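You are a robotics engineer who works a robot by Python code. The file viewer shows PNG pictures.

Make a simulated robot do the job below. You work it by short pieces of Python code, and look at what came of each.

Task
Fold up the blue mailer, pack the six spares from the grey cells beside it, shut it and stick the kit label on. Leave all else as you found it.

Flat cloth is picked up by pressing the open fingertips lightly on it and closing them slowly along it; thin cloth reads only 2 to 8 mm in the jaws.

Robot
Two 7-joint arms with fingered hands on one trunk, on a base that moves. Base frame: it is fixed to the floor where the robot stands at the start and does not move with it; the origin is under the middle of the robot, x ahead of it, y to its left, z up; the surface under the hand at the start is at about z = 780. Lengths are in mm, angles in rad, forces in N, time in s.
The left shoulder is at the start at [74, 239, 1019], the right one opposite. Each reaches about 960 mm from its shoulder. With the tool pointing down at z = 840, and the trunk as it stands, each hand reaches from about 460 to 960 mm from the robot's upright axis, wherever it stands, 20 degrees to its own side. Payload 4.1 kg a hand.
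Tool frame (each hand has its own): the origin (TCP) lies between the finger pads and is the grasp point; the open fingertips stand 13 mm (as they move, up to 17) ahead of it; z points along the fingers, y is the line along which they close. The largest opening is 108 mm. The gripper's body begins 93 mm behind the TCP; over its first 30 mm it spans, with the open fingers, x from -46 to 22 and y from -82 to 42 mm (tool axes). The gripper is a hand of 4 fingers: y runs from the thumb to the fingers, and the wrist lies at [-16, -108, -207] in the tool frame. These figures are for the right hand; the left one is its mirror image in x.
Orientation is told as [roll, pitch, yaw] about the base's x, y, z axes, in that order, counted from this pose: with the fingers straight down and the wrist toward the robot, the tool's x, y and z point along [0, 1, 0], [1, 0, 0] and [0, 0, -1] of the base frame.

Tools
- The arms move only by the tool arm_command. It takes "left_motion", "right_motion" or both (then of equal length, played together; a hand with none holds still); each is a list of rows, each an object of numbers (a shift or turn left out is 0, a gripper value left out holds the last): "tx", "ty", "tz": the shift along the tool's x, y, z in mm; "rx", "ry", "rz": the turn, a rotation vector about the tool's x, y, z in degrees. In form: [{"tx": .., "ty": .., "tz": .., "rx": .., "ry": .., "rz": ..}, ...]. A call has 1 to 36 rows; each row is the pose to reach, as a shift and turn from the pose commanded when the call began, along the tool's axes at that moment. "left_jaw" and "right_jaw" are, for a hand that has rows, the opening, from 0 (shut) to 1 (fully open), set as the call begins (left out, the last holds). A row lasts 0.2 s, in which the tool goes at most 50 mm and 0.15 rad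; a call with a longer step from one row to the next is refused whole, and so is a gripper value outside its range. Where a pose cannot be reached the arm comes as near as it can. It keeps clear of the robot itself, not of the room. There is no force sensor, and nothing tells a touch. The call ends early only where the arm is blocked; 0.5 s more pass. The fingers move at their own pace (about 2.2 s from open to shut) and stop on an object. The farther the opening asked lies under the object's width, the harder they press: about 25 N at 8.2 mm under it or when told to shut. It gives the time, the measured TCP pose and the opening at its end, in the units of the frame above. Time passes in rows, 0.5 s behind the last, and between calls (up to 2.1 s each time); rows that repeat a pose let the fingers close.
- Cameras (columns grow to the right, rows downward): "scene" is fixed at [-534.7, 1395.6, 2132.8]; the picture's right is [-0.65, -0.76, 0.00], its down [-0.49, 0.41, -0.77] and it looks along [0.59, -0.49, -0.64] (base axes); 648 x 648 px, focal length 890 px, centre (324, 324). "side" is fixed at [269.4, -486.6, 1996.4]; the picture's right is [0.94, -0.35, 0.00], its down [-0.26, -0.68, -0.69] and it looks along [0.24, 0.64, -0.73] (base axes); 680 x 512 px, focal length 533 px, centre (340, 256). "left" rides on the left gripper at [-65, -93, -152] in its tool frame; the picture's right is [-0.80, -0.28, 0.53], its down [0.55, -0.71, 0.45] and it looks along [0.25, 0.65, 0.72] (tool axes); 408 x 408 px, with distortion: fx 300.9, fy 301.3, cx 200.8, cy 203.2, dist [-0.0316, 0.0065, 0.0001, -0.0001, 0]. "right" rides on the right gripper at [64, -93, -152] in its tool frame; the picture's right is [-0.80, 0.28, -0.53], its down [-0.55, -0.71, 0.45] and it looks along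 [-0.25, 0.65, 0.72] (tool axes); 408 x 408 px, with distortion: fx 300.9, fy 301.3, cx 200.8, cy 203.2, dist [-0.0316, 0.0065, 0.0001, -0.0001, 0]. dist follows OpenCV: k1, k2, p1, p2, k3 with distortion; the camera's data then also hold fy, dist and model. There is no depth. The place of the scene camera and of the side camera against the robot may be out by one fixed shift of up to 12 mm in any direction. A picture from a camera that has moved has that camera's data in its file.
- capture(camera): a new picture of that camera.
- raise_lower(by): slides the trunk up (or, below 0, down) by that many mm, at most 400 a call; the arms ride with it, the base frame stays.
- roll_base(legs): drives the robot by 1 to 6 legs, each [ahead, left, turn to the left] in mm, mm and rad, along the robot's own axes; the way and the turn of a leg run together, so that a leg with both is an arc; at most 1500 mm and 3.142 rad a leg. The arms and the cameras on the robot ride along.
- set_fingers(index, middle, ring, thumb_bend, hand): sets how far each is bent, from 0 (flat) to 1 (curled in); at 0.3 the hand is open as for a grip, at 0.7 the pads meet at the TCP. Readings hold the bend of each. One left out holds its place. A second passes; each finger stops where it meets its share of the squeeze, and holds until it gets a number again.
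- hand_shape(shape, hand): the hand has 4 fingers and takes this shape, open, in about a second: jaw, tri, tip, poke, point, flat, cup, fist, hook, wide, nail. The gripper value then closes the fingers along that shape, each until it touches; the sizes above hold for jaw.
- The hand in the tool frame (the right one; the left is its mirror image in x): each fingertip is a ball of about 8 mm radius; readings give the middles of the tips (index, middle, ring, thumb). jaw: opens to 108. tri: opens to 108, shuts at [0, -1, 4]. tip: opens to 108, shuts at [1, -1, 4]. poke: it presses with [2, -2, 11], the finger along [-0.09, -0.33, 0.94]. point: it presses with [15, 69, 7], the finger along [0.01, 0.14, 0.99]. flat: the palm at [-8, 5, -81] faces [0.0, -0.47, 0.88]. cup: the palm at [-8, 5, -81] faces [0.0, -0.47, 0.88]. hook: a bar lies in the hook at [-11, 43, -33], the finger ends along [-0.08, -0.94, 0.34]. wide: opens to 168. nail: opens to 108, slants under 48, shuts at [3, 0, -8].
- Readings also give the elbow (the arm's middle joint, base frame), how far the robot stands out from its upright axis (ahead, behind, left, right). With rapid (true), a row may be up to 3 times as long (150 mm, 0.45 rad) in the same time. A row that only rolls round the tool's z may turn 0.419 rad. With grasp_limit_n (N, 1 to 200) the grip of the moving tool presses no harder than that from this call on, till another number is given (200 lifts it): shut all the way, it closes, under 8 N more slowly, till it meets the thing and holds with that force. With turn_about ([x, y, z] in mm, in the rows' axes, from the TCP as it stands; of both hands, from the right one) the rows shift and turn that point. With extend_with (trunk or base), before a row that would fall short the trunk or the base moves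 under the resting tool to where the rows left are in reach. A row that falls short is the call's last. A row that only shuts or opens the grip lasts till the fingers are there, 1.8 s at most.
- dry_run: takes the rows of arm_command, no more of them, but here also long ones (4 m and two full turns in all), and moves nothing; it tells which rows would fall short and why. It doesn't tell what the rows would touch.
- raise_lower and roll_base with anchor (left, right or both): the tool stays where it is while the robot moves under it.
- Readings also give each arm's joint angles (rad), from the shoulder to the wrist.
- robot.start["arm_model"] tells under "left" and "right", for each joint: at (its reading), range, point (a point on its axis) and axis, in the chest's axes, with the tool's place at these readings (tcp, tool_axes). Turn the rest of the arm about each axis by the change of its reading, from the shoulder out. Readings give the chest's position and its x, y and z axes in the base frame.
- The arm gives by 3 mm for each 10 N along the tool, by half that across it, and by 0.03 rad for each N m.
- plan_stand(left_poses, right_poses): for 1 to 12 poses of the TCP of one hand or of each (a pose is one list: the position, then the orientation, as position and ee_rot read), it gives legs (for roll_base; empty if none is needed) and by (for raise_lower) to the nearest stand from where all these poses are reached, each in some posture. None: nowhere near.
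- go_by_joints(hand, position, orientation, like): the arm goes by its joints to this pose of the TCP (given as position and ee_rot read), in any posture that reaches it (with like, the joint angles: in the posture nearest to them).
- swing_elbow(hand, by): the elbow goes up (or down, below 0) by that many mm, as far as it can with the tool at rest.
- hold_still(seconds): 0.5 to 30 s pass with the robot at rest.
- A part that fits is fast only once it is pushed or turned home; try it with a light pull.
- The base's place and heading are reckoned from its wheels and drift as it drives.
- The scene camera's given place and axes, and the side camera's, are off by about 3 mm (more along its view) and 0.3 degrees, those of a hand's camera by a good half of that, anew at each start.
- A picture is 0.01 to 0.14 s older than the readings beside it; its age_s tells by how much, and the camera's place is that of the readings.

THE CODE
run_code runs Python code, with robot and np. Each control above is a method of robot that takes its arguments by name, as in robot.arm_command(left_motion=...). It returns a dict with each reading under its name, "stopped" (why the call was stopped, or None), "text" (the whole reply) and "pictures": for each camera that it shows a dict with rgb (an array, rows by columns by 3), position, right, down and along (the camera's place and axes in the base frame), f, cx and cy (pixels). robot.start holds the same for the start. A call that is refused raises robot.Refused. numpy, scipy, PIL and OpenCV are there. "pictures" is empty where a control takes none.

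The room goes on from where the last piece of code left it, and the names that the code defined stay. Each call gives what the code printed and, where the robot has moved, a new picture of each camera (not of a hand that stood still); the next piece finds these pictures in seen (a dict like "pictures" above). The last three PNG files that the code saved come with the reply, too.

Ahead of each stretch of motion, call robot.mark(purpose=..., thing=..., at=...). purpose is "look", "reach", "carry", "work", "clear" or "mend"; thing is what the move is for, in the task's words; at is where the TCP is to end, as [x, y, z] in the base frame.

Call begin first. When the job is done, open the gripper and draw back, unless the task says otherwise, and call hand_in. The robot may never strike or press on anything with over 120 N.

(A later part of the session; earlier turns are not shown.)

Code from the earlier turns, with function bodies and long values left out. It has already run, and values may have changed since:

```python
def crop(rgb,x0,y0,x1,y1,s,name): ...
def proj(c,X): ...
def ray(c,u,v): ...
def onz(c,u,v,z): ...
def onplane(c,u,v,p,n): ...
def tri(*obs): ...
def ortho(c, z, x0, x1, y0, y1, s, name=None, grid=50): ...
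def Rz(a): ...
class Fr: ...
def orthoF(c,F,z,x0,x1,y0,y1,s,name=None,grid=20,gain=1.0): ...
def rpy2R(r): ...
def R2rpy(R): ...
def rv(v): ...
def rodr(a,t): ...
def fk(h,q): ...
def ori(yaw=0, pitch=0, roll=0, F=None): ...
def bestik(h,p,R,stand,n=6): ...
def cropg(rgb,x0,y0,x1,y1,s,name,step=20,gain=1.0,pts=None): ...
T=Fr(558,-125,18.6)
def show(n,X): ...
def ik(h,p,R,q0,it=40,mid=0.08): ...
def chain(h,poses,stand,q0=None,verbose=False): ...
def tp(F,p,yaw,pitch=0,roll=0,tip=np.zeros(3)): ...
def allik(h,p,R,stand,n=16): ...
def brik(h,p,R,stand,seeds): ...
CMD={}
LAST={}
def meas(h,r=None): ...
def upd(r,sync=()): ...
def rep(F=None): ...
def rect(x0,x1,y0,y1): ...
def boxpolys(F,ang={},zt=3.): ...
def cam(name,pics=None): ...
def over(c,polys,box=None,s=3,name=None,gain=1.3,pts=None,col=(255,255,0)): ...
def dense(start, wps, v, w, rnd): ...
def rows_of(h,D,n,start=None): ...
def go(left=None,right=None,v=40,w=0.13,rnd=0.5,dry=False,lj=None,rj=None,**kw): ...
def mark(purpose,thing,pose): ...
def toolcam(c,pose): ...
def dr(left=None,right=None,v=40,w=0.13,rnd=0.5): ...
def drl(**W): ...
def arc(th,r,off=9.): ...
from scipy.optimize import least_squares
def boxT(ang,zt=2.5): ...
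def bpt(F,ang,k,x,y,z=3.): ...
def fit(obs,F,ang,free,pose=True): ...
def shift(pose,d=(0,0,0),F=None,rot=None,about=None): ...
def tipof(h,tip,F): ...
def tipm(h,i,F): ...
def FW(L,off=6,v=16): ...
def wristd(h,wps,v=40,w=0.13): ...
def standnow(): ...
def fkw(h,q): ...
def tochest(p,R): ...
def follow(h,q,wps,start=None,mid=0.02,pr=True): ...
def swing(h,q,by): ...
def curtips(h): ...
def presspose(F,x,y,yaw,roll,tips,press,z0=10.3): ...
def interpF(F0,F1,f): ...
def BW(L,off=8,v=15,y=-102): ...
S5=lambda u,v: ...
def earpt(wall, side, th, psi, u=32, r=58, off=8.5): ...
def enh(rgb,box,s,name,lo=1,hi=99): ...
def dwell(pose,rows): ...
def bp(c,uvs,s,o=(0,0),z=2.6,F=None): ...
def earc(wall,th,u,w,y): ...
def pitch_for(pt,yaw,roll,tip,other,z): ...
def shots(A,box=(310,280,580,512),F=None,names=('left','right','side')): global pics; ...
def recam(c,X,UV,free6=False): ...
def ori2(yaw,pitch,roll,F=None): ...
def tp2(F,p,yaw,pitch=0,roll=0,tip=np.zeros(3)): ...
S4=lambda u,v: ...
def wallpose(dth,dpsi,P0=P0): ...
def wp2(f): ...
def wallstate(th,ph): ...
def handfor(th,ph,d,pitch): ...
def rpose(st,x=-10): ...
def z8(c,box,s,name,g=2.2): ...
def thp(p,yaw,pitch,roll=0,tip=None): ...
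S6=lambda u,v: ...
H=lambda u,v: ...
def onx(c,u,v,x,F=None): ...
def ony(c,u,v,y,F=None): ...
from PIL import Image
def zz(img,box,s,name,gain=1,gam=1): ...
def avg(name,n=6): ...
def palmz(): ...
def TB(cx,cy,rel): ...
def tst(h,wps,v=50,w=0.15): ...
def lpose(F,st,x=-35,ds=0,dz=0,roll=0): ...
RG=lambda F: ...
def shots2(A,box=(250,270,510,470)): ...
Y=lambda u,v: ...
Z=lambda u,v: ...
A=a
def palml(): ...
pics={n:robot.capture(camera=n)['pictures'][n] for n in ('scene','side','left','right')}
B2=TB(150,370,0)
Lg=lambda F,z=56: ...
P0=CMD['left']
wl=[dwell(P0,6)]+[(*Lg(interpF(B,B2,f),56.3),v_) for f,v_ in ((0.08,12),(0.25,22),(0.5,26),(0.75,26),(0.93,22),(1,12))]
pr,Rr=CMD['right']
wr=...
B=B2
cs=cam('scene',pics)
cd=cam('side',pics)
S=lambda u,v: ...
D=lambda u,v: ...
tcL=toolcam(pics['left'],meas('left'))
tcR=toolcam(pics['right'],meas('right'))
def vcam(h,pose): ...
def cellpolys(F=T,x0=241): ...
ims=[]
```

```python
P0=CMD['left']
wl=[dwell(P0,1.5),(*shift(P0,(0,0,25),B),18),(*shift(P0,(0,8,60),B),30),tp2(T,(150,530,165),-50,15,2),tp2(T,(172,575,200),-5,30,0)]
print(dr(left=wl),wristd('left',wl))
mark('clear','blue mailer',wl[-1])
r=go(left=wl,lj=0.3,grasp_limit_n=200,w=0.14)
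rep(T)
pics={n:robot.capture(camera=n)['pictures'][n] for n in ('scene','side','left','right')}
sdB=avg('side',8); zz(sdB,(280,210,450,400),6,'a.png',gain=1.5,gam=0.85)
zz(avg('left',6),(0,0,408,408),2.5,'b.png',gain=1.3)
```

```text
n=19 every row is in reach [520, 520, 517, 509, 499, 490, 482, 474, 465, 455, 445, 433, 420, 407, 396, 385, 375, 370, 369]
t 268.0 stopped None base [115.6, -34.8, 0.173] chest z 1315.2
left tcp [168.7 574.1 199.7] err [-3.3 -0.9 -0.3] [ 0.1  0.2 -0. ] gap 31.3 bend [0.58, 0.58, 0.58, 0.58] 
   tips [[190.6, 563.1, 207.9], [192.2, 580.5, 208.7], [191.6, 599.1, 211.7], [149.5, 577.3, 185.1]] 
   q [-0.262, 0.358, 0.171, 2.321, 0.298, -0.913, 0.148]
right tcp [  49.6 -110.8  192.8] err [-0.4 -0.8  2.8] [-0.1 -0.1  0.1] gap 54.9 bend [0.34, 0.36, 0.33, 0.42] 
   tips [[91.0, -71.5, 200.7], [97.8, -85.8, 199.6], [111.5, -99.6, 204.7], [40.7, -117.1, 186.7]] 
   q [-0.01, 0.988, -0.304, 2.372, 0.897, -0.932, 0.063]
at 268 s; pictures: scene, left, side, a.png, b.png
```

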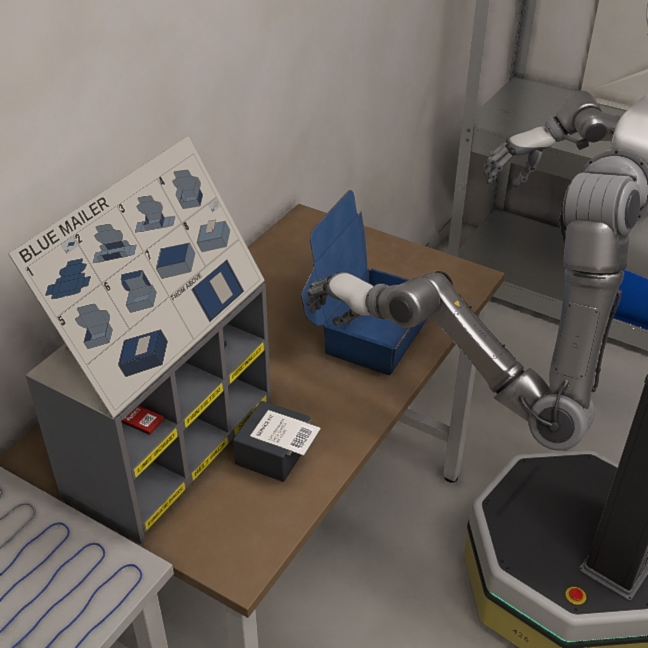

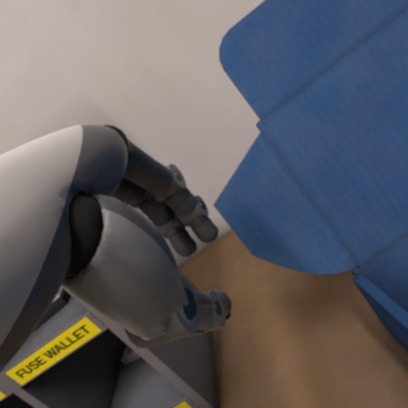

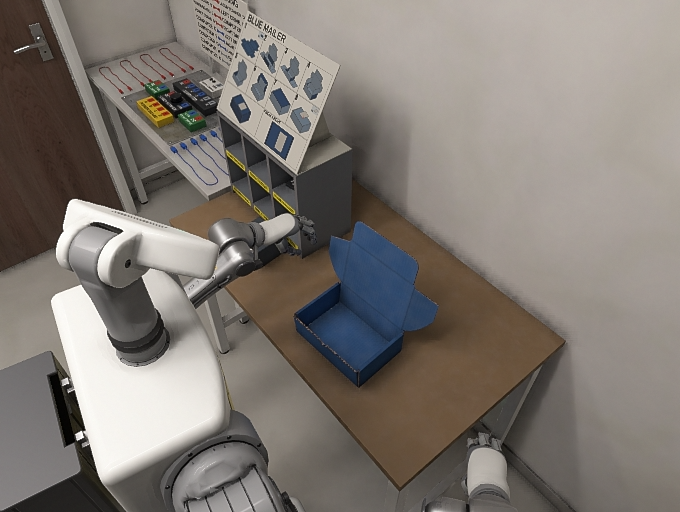

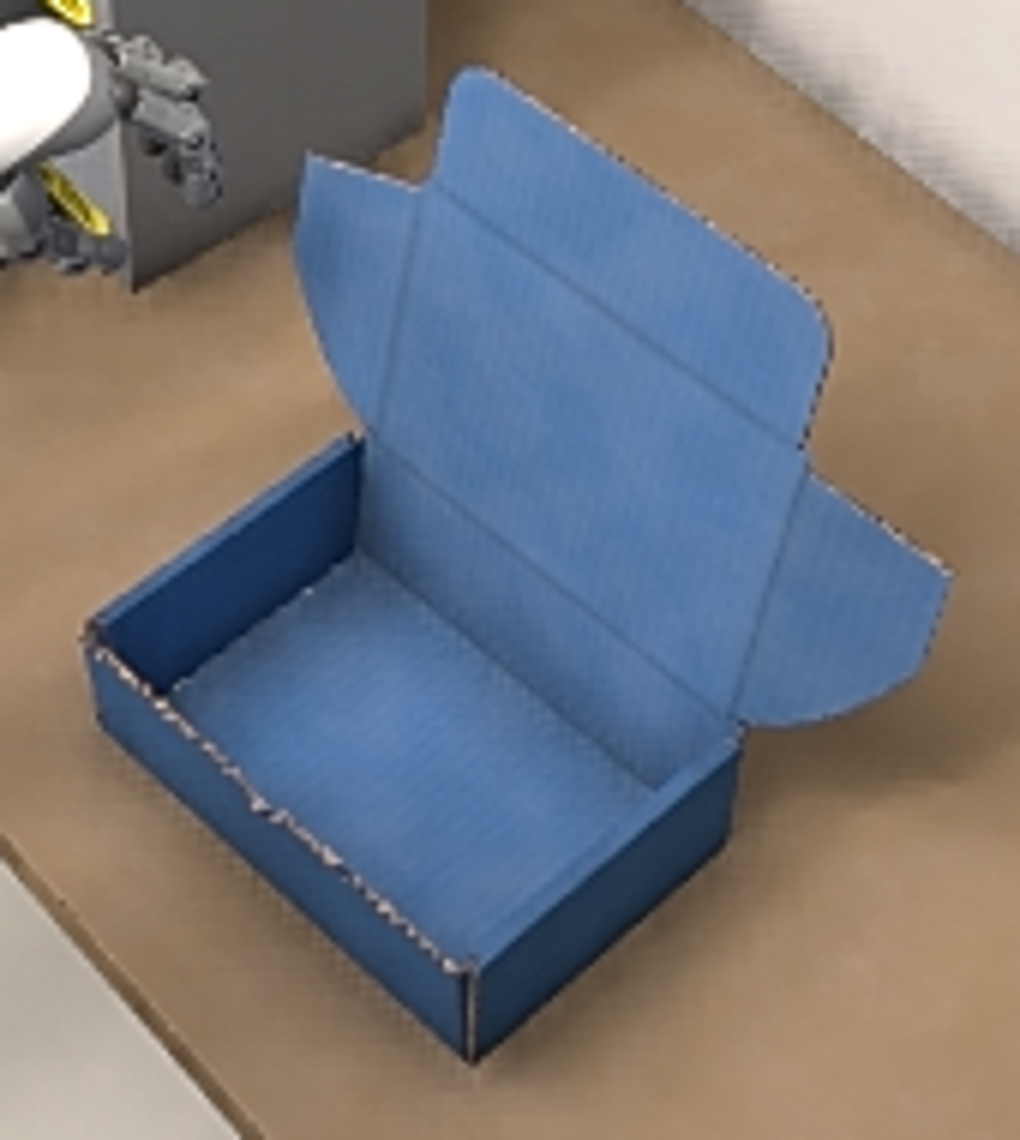

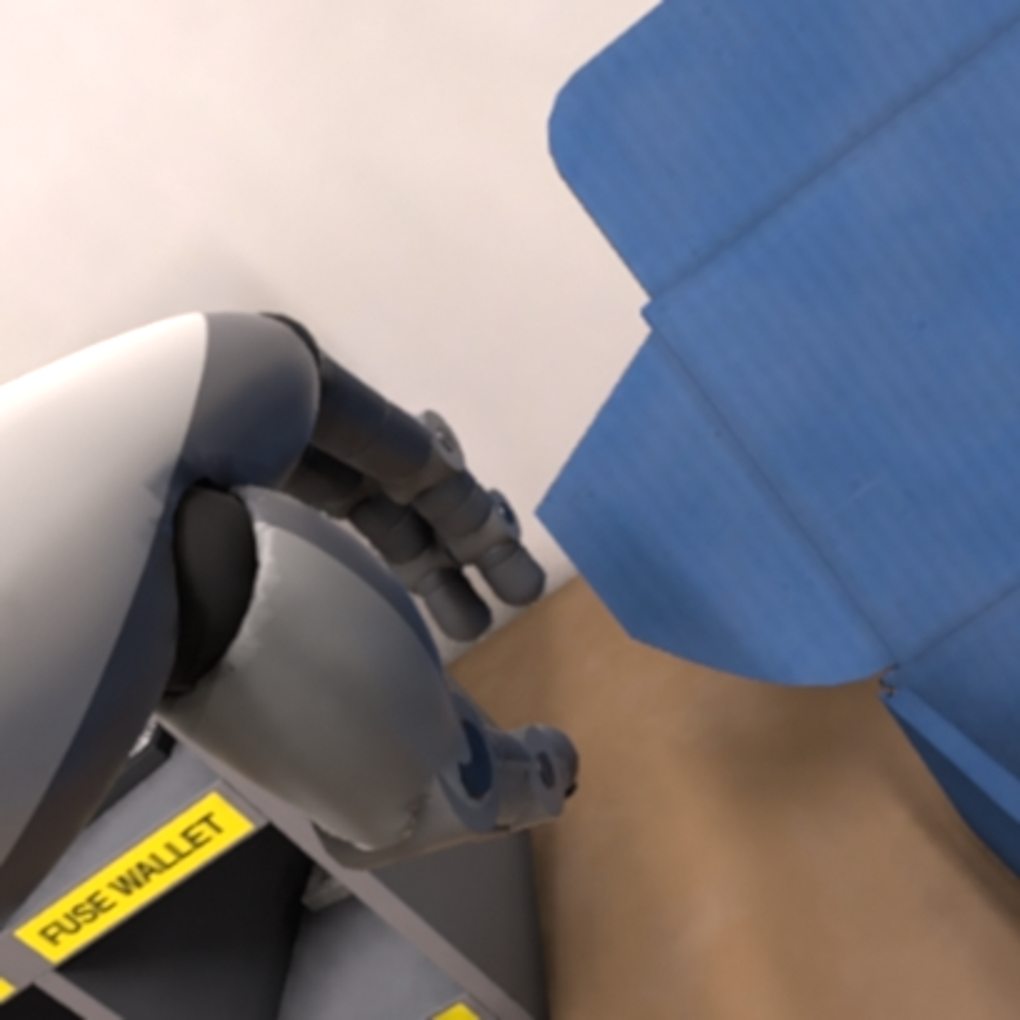

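```python
picsB=pics; cd=cam('side',pics); cl=cam('left',pics)
D=lambda u,v:np.array((280+u/6,210+v/6))
obs=[(cd,'floor',(-80.5,-122,0),D(473,1063)),(cd,'floor',(80.5,-122,0),D(731,836)),(cd,'floor',(-80.5,122,0),D(99,722)),
 (cd,'lid',(312,109),D(420,183)),(cd,'lid',(312,-109),D(806,452)),(cd,'flL',(282,178.5),D(309,153)),(cd,'flR',(282,-178.5),D(950,572)),(cd,'lid',(157.5,-109),D(733,720)),(cd,'lid',(157.5,109),D(372,440)),
 (cd,'front',(-157,-116.5),D(463,972)),(cd,'front',(-157,116.5),D(88,640))]
A.update(outL=90,spL=90,inL=90)
B,A=fit(obs,B,A,['back','lid','flR','front','flL'])
print(T.l(B.o).round(1),np.degrees(B.a-T.a))
x,y,hd=LAST['r']['robot x, y, heading']
d=T.w((-470,640,0))[:2]-np.array([x,y]); leg=[float(d@[np.cos(hd),np.sin(hd)]),float(d@[-np.sin(hd),np.cos(hd)]),0.]
print(leg)
robot.mark(purpose='reach',thing='spares in the grey cells',at=[float(v) for v in CMD['left'][0]+np.r_[d,0]])
r=upd(robot.roll_base(legs=[leg]),sync=('left','right'))
rep(T)
pics={n:robot.capture(camera=n)['pictures'][n] for n in ('scene','side','left','right')}
il=avg('left',10); zz(il,(0,0,408,408),2.5,'a.png',gain=1.8,gam=0.8)
over(cam('left',pics),cellpolys(),None,2.5,'b.png')
```

```text
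Fr(584.8,278.5,23.56,780.0) {'front': 81.9, 'efL': 91.0, 'efR': 92.0, 'back': 86.3, 'flR': -20.8, 'lid': -6.8, 'ebR': 88.1, 'flL': -2.8, 'ebL': 91.0, 'tuck': 0.0, 'outR': 90.0, 'spR': 90.0, 'inR': 90.0, 'outL': 90.0, 'spL': 90.0, 'inL': 90.0} res [1.8, 0.3, -0.2, 1.1, 0.8, 1.0, 0.4, -0.7, -0.5, 0.5, -0.1, -0.1, 0.1, 0.0, -1.8, -1.2, 0.6, 0.3, -0.3, -0.8, -0.5, -0.2]
[154.1 373.9   0. ] 4.961130753334499
[-141.01044272920362, 396.6551669955014, 0.0]
t 270.7 stopped None base [-85.2, 326.7, 0.167] chest z 1314.1
left tcp [ 89.7 981.3 199.7] err [0. 0. 0.] [0. 0. 0.] gap 31.3 bend [0.58, 0.58, 0.58, 0.58] 
   tips [[111.5, 970.3, 208.0], [113.1, 987.7, 208.9], [112.5, 1006.3, 211.8], [70.5, 984.5, 185.0]] 
   q [-0.262, 0.358, 0.173, 2.318, 0.3, -0.908, 0.147]
right tcp [-30.6 294.5 189.3] err [0. 0. 0.] [0. 0. 0.] gap 54.9 bend [0.34, 0.36, 0.33, 0.42] 
   tips [[10.8, 333.9, 197.2], [17.6, 319.5, 196.1], [31.3, 305.7, 201.2], [-39.5, 288.2, 183.2]] 
   q [-0.009, 0.986, -0.305, 2.37, 0.897, -0.932, 0.063]
at 271 s; pictures: scene, right, left, side, a.png, b.png
```

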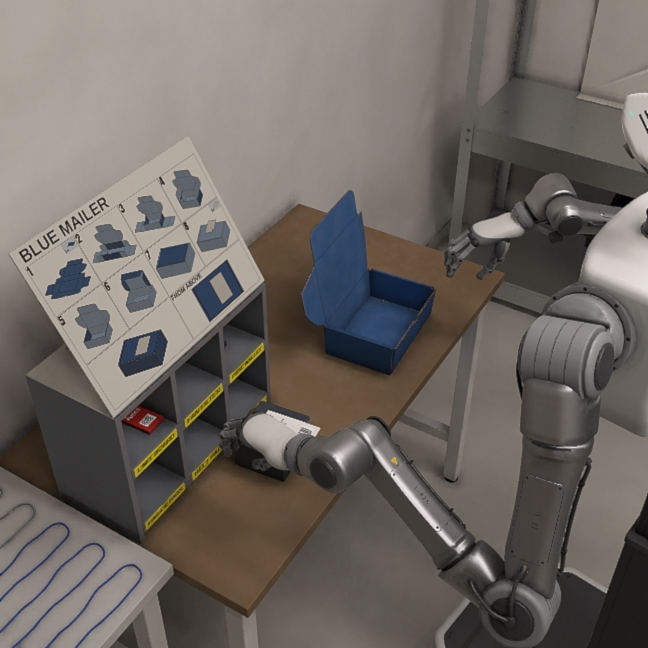

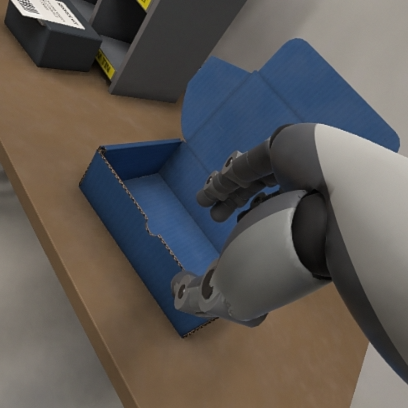

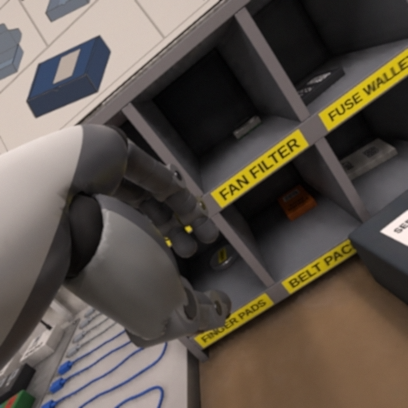

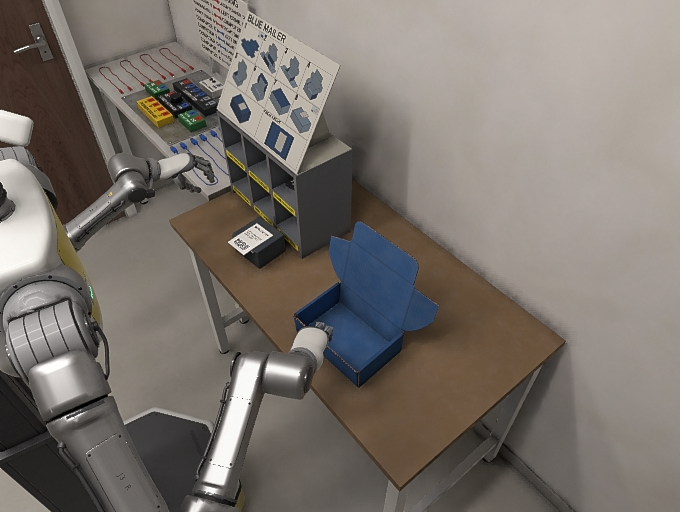

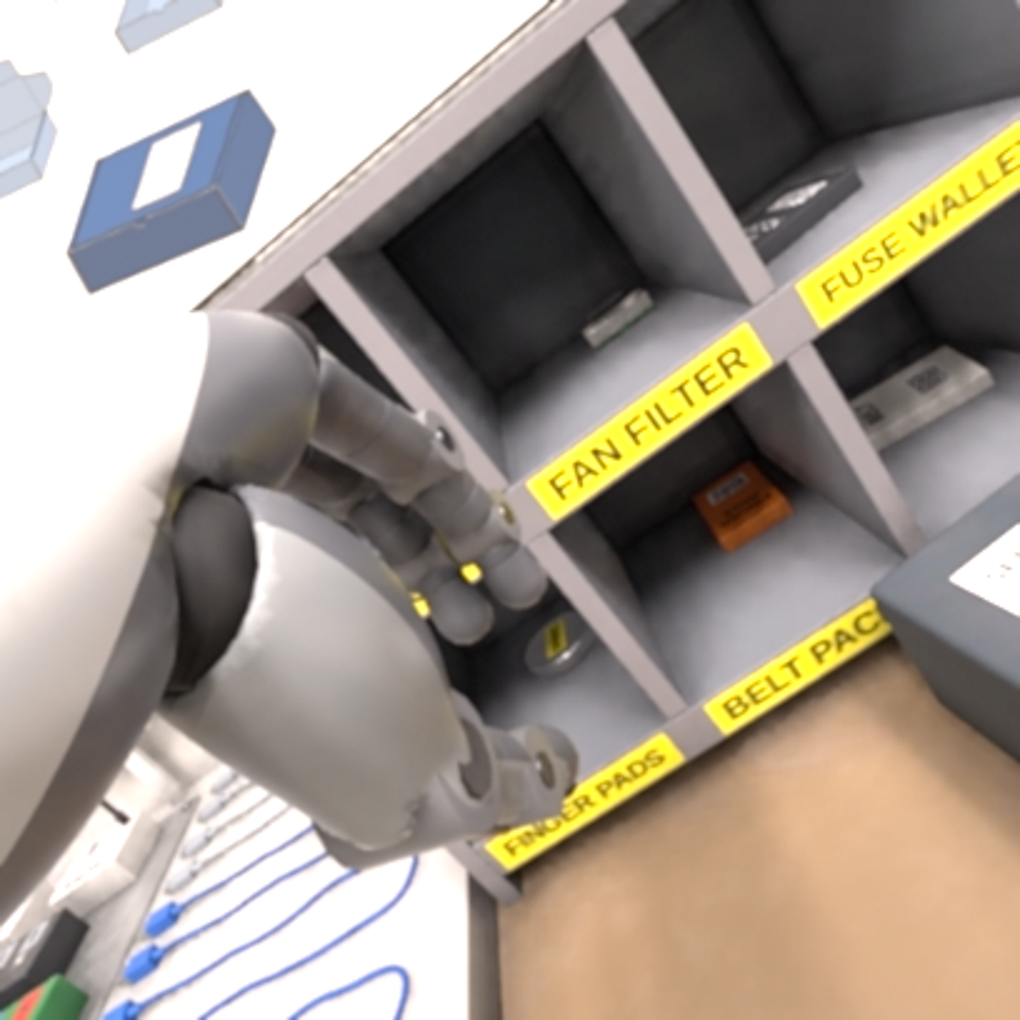

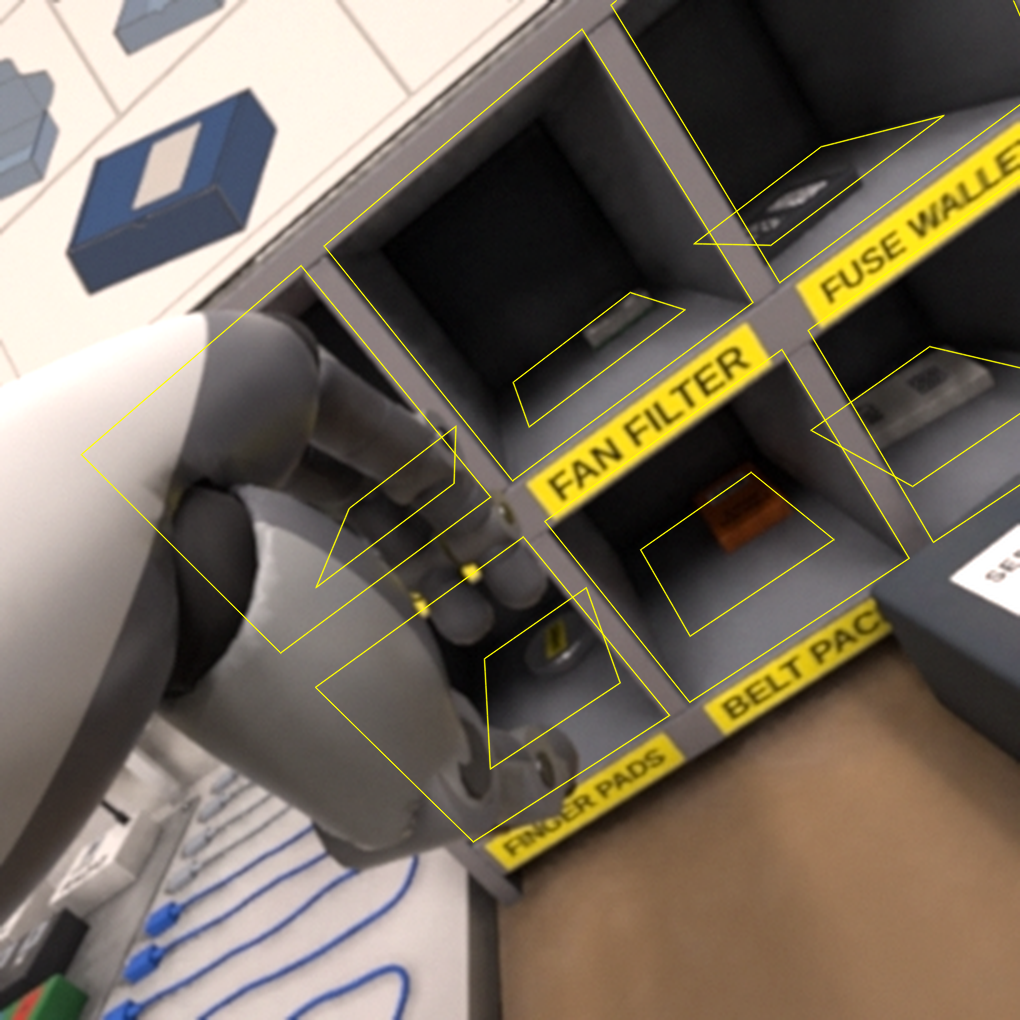

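```python
il=avg('left',24); cl0=cam('left',pics); cl0['rgb']=il
zz(il,(220,50,360,160),8,'a.png',gain=3.2,gam=0.75)
zz(il,(265,125,408,235),8,'b.png',gain=3.2,gam=0.75)
zz(il,(185,215,295,305),10,'c.png',gain=3.2,gam=0.75)
```

```text
at 271 s; pictures: a.png, b.png, c.png
```

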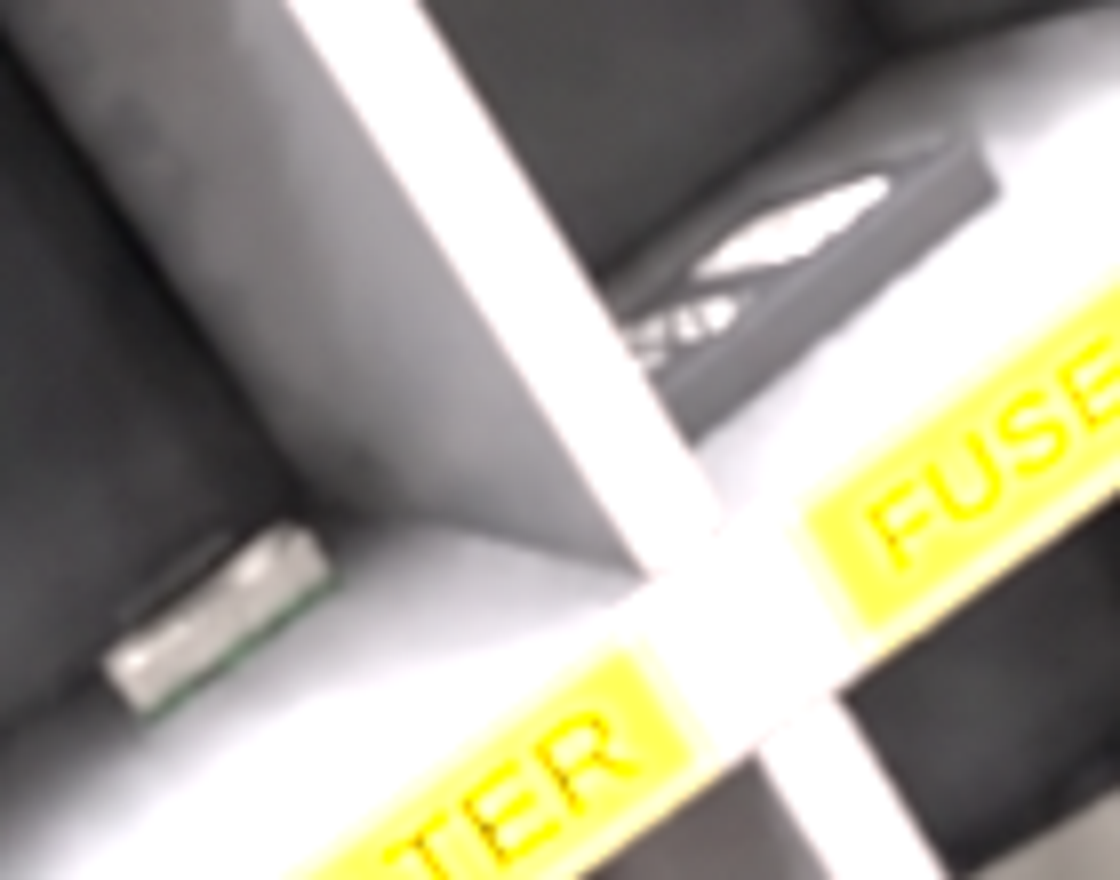

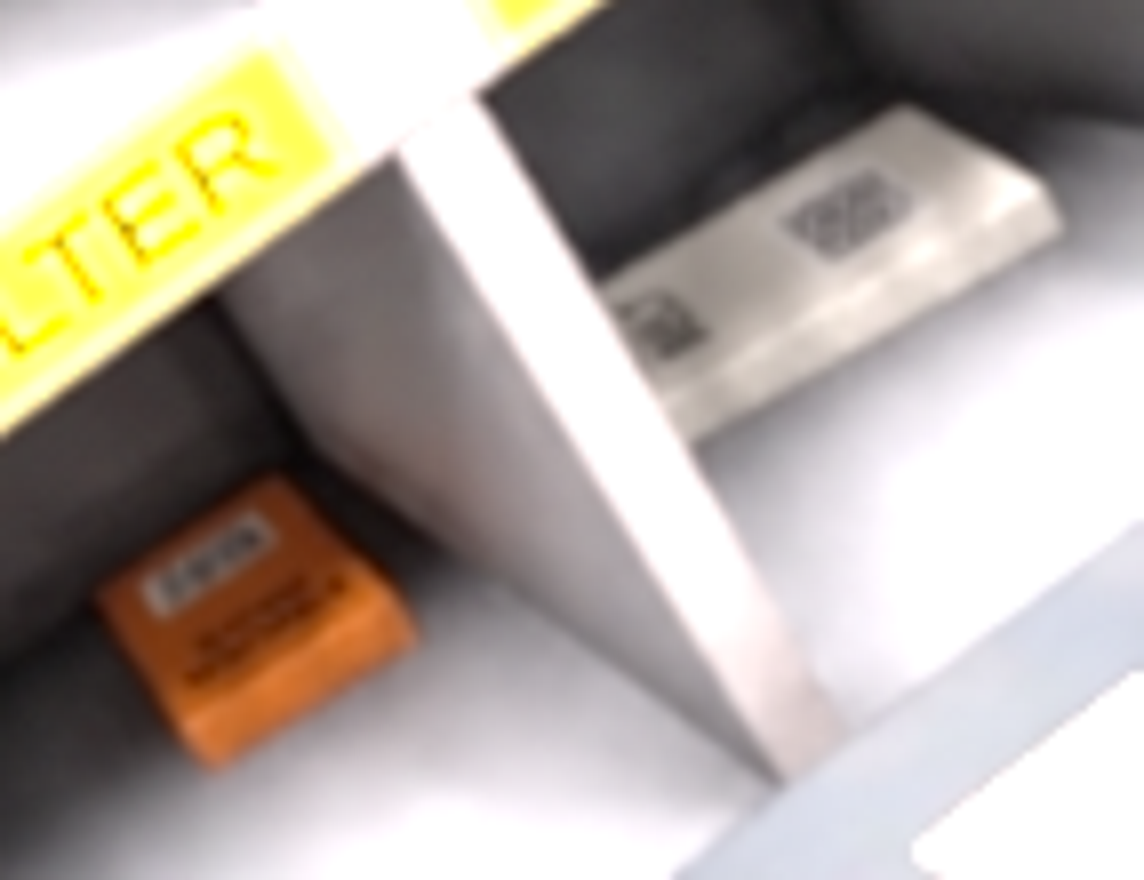

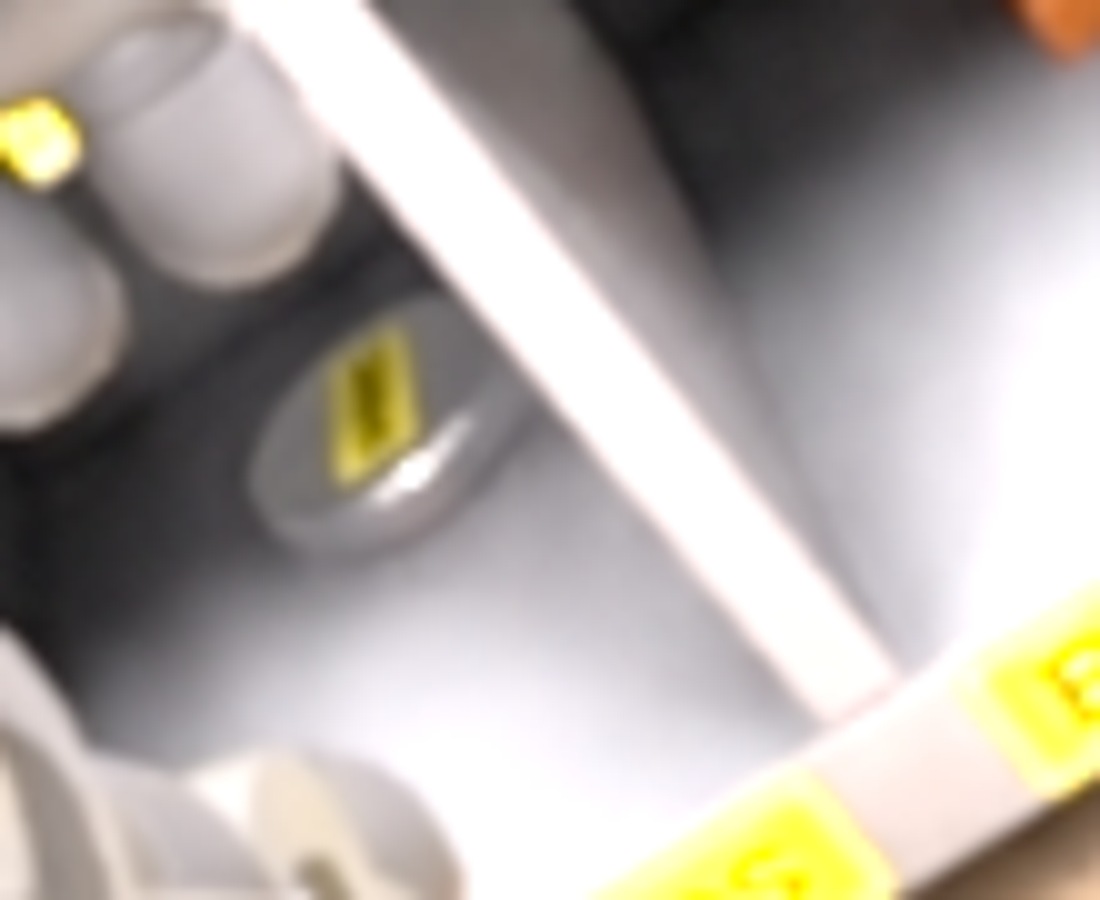

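```python
Hh=lambda u,v:np.array((u/2.5,v/2.5))
def cpt(v,kx,ky,kz):
    x0,y0,yw,w,d,z1,z2,z3,z4,dep=v[:10]
    Y={'ML':w/2,'MR':-w/2,'LR':w/2+d,'RL':-w/2-d,'RR':-1.5*w-d,'LL':1.5*w+d,'OL':1.5*w+2*d,'OR':-1.5*w-2*d}[ky]; Z=[0,z1,z2,z3,z4][kz]
    return TB(x0,y0,yw).w((dep*kx,Y,Z))
ob=[(0,'ML',4,325,254),(0,'MR',4,587,37),(0,'MR',3,753,304),(0,'ML',3,512,486),(0,'RL',4,611,17),(0,'RL',3,775,287),(0,'LR',4,303,273),(0,'ML',2,547,532),(0,'MR',2,788,357),(0,'MR',1,909,556),(0,'ML',1,687,706),(0,'LR',2,524,545),(0,'LR',1,668,718),(0,'RL',2,810,342),(0,'RL',1,927,543),
 (1,'ML',4,383,246),(1,'MR',4,538,120),(1,'ML',3,497,393),(1,'MR',3,645,283),(1,'ML',1,620,555),(1,'RR',3,828,140),(0,'OL',0,505,905),(0,'LL',0,520,893)]
def resf(v):
    out=[proj(cl0,cpt(v,*o[:3]))-Hh(*o[3:]) for o in ob]
    return np.r_[np.ravel(out),(v[3]+v[4]-136.5)/0.5,(v[7]-v[5]-146)/1.5]
s=least_squares(resf,[241,910,0,124,12,48,170,194,316,180],loss='soft_l1'); CV=s.x; print(CV.round(1)); print(s.fun.round(1))
Cf=TB(*CV[:3]); z1,z3=CV[5],CV[7]
def onC(c,uv,z): return Cf.l(onz(c,*uv,780+z)).round(1)
a_=lambda u,v:(220+u/8,50+v/8); b_=lambda u,v:(265+u/8,125+v/8); c_=lambda u,v:(185+u/10,215+v/10)
def hgt(c,uvb,uvt,z):
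    Xb=onz(c,*uvb,780+z); hs=np.arange(0,40,0.25); e=[np.linalg.norm(proj(c,Xb+[0,0,h])-uvt) for h in hs]; return hs[np.argmin(e)]
print('TM',[onC(cl0,a_(*p),z3) for p in [(150,722),(340,580)]],hgt(cl0,a_(150,722),a_(105,665),z3),hgt(cl0,a_(340,580),a_(300,530),z3))
print('TR',[onC(cl0,a_(*p),z3) for p in [(700,440),(1000,190)]],hgt(cl0,a_(1000,190),a_(965,140),z3))
print('BM',[onC(cl0,b_(*p),z1) for p in [(215,773),(420,637)]],hgt(cl0,b_(215,773),b_(180,722),z1),[onC(cl0,b_(*p),z1+13) for p in [(95,600),(275,475),(385,585),(180,720)]])
print('BR',[onC(cl0,b_(*p),z1) for p in [(695,440),(1065,228)]],hgt(cl0,b_(1065,228),b_(1040,185),z1),[onC(cl0,b_(*p),z1+10) for p in [(1040,185),(905,103),(600,288)]])
print('BL',[onC(cl0,c_(*p),z1) for p in [(330,560),(420,540),(500,455)]],[onC(cl0,c_(*p),z1+10) for p in [(250,480),(300,520),(400,480),(480,400),(430,295),(330,345)]])
print('disp',onC(cl0,Hh(873,590),75),onC(cl0,Hh(950,578),77))
```

```text
[ 2.413e+02  9.111e+02 -4.000e-01  1.254e+02  1.150e+01  4.700e+01
  1.653e+02  1.930e+02  3.129e+02  1.909e+02]
[ 0.3  0.5 -0.5  0.1 -0.   0.3 -0.8 -0.8  0.1 -0.4  0.6  0.1  0.4  0.3
  0.1 -0.7 -0.8  0.6 -0.   1.6 -0.1 -0.7  1.1 -0.  -0.2 -0.6 -0.3 -0.1
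  1.3  1.2 -1.6  0.8  0.1 -1.7 -1.1  1.3  1.  -1.5 -1.9 -1.1 -0.   0.7
  0.5 -0.3  1.2  0.4  0.8 -0. ]
TM [array([110.3,  -6.2, 193. ]), array([109.3, -46.1, 193. ])] 12.75 11.0
TR [array([ 39.5, -88.1, 193. ]), array([  51.7, -144.6,  193. ])] 8.75
BM [array([97. , -0.2, 47. ]), array([ 95.9, -44.9,  47. ])] 13.0 [array([161.4,  -3.1,  60. ]), array([161., -48.,  60.]), array([ 96. , -44.8,  60. ]), array([97.8, -0.6, 60. ])]
BR [array([  98.7, -105.1,   47. ]), array([  87. , -172.6,   47. ])] 9.75 [array([  86.6, -171.9,   57. ]), array([ 141.5, -182.6,   57. ]), array([ 151.7, -119.7,   57. ])]
BL [array([ 98.6, 138.1,  47. ]), array([ 88.3, 122. ,  47. ]), array([ 96.1, 105.4,  47. ])] [array([116.9, 144.9,  57. ]), array([ 96.6, 136.9,  57. ]), array([ 89.5, 118.5,  57. ]), array([ 96.1, 102.2,  57. ]), array([134.8, 105.6,  57. ]), array([140.6, 125.6,  57. ])]
disp [-40.3 -34.3  75. ] [-61.9 -56.8  77. ]
at 271 s; pictures: none, as the robot has not moved
```

```python
mark('reach','spares in the grey cells: hook the fingers to draw them forward',CMD['left'])
r=upd(robot.hand_shape(shape='hook',hand='left'))
print(r['left_fingertips'],r['left_bend'],r['left_finger_gap']); rep(Cf)
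pics={n:robot.capture(camera=n)['pictures'][n] for n in ('scene','side','left','right')}
zz(avg('left',8),(0,0,408,408),2.5,'a.png',gain=1.6,gam=0.8)
zz(avg('side',12),(100,130,240,220),7.5,'b.png',gain=1.4)
zz(avg('scene',12),(205,395,385,510),6,'c.png',gain=1.4)
```

```text
[[-9.2, 51.0, -13.0], [10.9, 42.4, -9.4], [31.0, 36.1, -15.6], [-12.1, 44.3, -20.6]] [0.42, 0.48, 0.55, 0.31] 40.0
t 272.3 stopped None base [-85.2, 326.6, 0.167] chest z 1313.5
left tcp [-153.1   68.8  200.2] err [-0.9 -0.3  0.5] [-0.  0.  0.] gap 40.0 bend [0.42, 0.48, 0.55, 0.31] 
   tips [[-116.3, 56.6, 237.0], [-120.3, 77.0, 229.6], [-127.2, 97.8, 231.8], [-126.1, 54.4, 240.2]] 
   q [-0.264, 0.358, 0.173, 2.318, 0.3, -0.908, 0.147]
right tcp [-268.4 -616.5  191.6] err [-0.6  1.9  2.3] [-0.1 -0.1 -0. ] gap 54.9 bend [0.34, 0.36, 0.33, 0.42] 
   tips [[-227.3, -576.9, 199.5], [-220.5, -591.2, 198.4], [-206.6, -604.9, 203.5], [-277.4, -622.8, 185.5]] 
   q [-0.01, 0.988, -0.304, 2.372, 0.897, -0.932, 0.063]
at 272 s; pictures: scene, left, side, a.png, b.png, c.png
```

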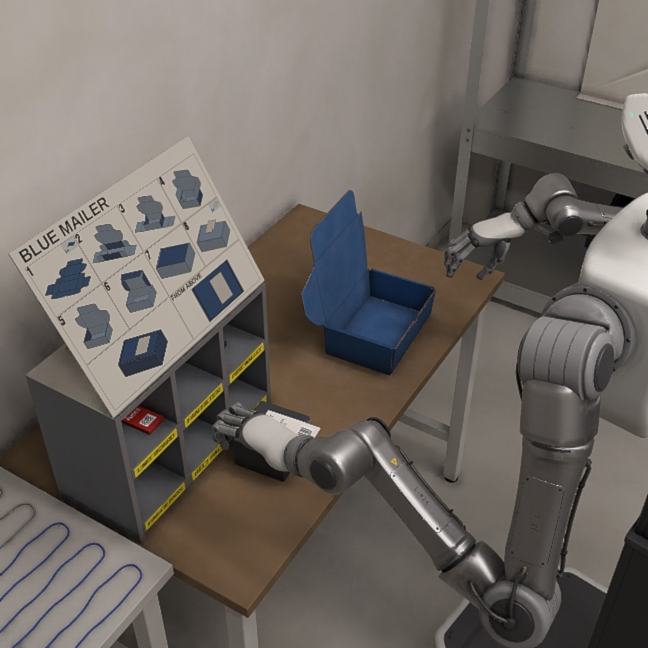

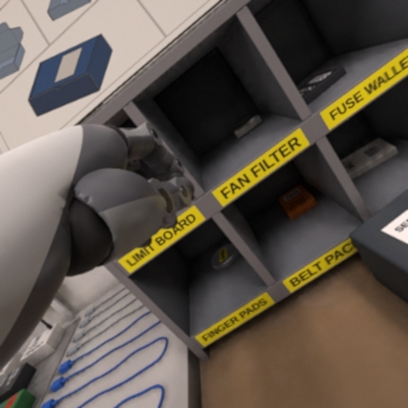

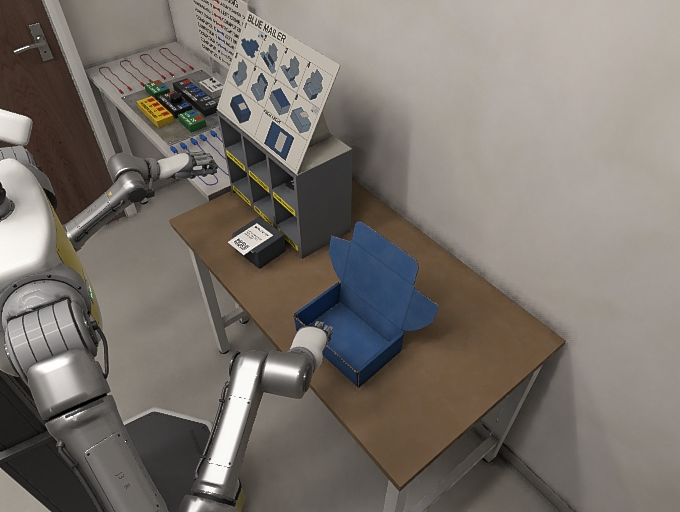

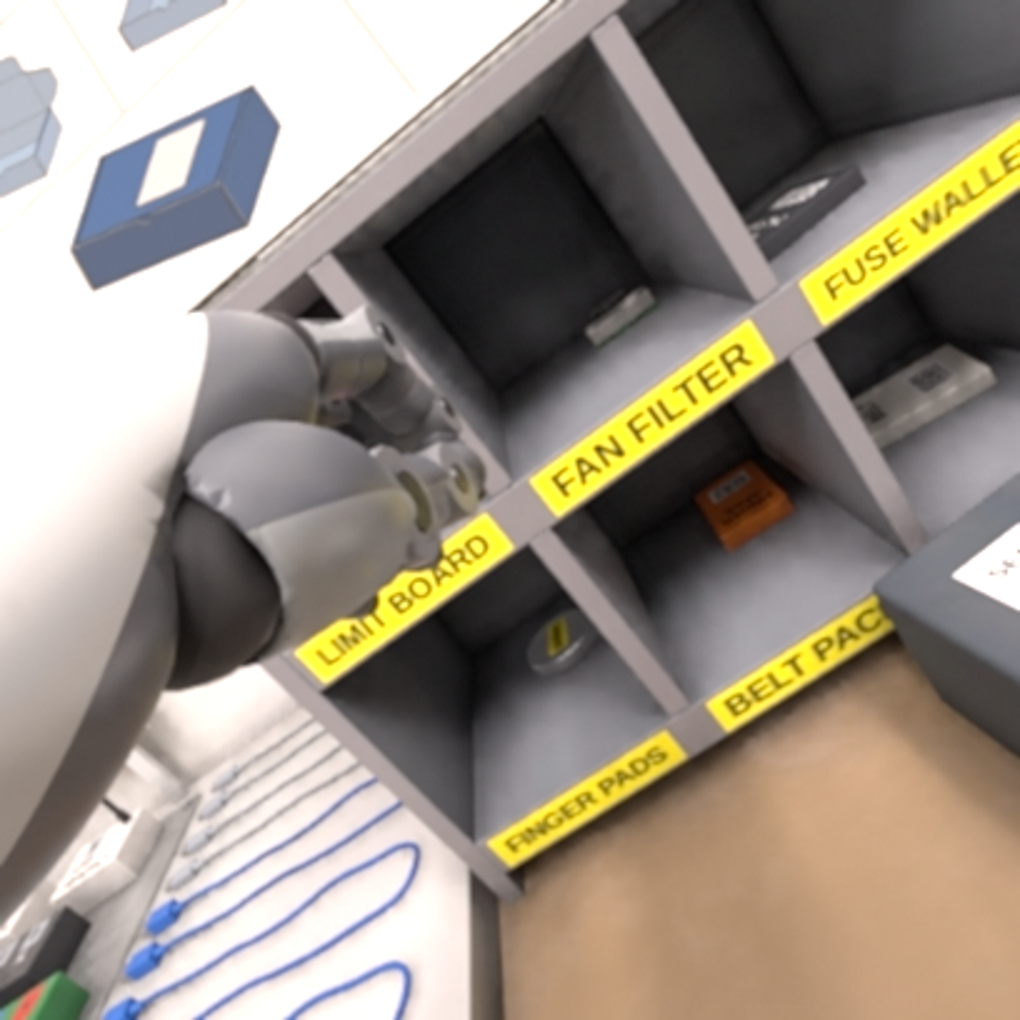

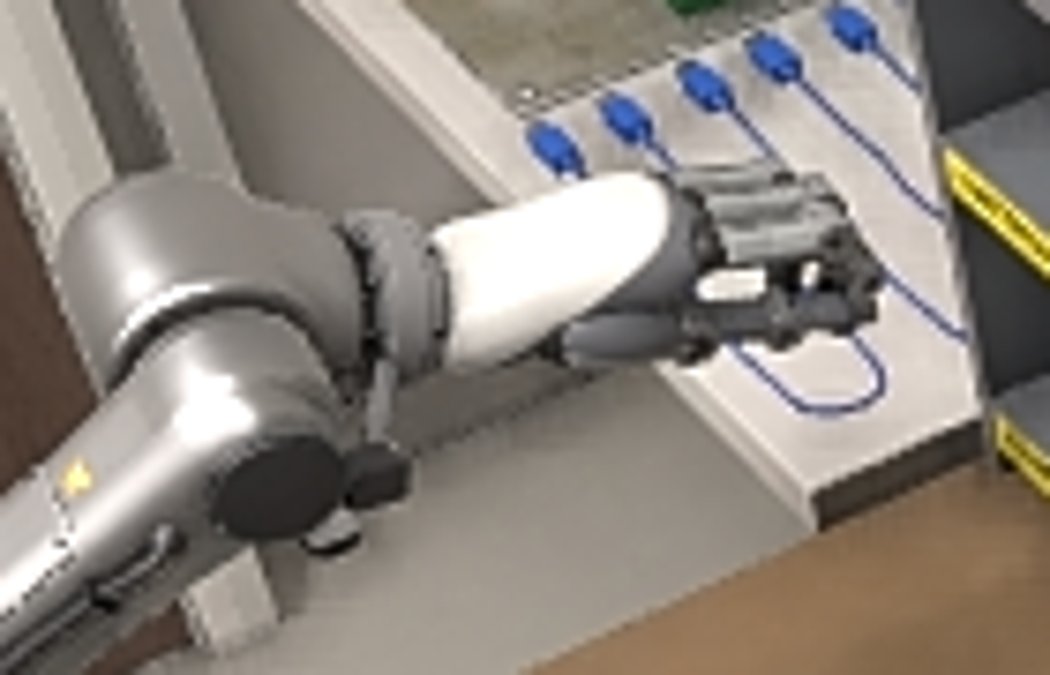

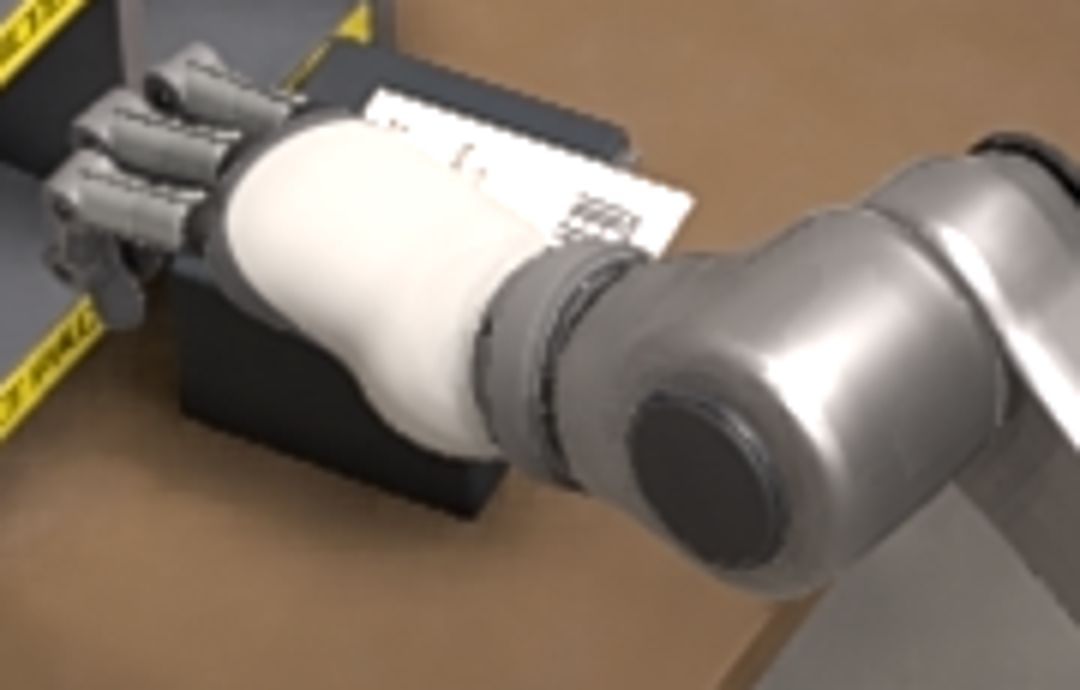

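```python
pm,Rm=meas('left'); print(((curtips('left')-pm)@Rm).round(1))
print(r['text'][:1500])
cs=cam('scene',pics); cd=cam('side',pics); cl=cam('left',pics)
tl_=lambda X:(Rm.T@(X-pm)).round(1)
Dd=lambda u,v:(100+u/7.5,130+v/7.5); Ss=lambda u,v:(205+u/6,395+v/6)
for nm,a1,a2 in [('thumb IP',Hh(462,478),Dd(792,322)),('thumb MCP',Hh(412,500),Dd(698,348)),('thumb ball',Hh(215,590),Dd(560,345)),('index PIP',Hh(378,328),Dd(830,238)),('index DIP',Hh(447,408),Dd(868,272))]:
    X,e=tri((cl,*a1),(cd,*a2)); print(nm,tl_(X),e)
def handpts():
    return np.array([(13,38,-98),(13,24,-71),(13,-56,-114),(13,-42,-140),(16,-108,-207),(-65,-93,-152),(16,-82,-116),(10.9,42.4,-9.4),(31,36.1,-15.6),(-9.2,51,-13)],float)
hp_=handpts()@Rm.T+pm
cd['rgb']=avg('side',8); cs['rgb']=avg('scene',8)
over(cd,None,(100,130,240,220),7.5,'a.png',pts=hp_); over(cs,None,(205,395,385,510),6,'b.png',pts=hp_)
```

```text
[[ -8.1  50.8 -12. ]
 [ 12.7  42.7  -8.5]
 [ 32.8  34.5 -15.6]
 [-10.8  44.2 -20.4]]
clock: 272.3
left_position: [329.2, 833.0, 980.2]
left_ee_rot: [0.001, -0.525, 0.236]
left_finger_gap: 40.0
left_shape: hook
left_bend: [0.42, 0.48, 0.55, 0.31]
left_fingertips: [[-9.2, 51.0, -13.0], [10.9, 42.4, -9.4], [31.0, 36.1, -15.6], [-12.1, 44.3, -20.6]]
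left_joint angles: [-0.264, 0.358, 0.173, 2.318, 0.3, -0.908, 0.147]
left_elbow: [-159.9, 692.7, 961.9]
right_position: [433.9, 146.0, 971.6]
right_ee_rot: [-0.003, -0.21, 0.937]
right_finger_gap: 54.9
right_shape: fingers
right_bend: [0.34, 0.36, 0.33, 0.42]
right_fingertips: [[8.4, 56.9, 4.0], [-7.2, 54.0, 4.6], [-26.4, 58.3, 0.3], [0.0, -12.0, 3.7]]
right_joint angles: [-0.01, 0.988, -0.304, 2.372, 0.897, -0.932, 0.063]
right_elbow: [99.1, -206.8, 1095.8]
trunk travel left (down, up): [-821.0, 119.0]
robot x, y, heading: [-85.2, 326.6, 0.167]
stands out: [559.0, 289.0, 478.0, 638.0]
chest position: [-86.2, 324.5, 1313.5]
chest axes: [[0.9855, 0.1698, -0.0017], [-0.1698, 0.9855, 0.0003], [0.0017, 0.0, 1.0]]
thumb IP [-15.5  30.3 -33.6] [array([-2.9, -0.8]), array([0.2, 0.6])]
thumb MCP [-18.6   0.7 -62.3] [array([1.9, 0.5]), array([-0.2, -0.3])]
thumb ball [ -10.2  -33.  -101.4] [array([1.7, 0.1]), array([-0.1, -0.1])]
index PIP [-18.6  66.4 -54.6] [array([0.7, 0.2]), array([-0.1, -0.1])]
index DIP [-15.   64.9 -24.7] [array([-2.2, -0.6]), array([0.2, 0.5])]
at 272 s; pictures: scene, side, a.png, b.png
```

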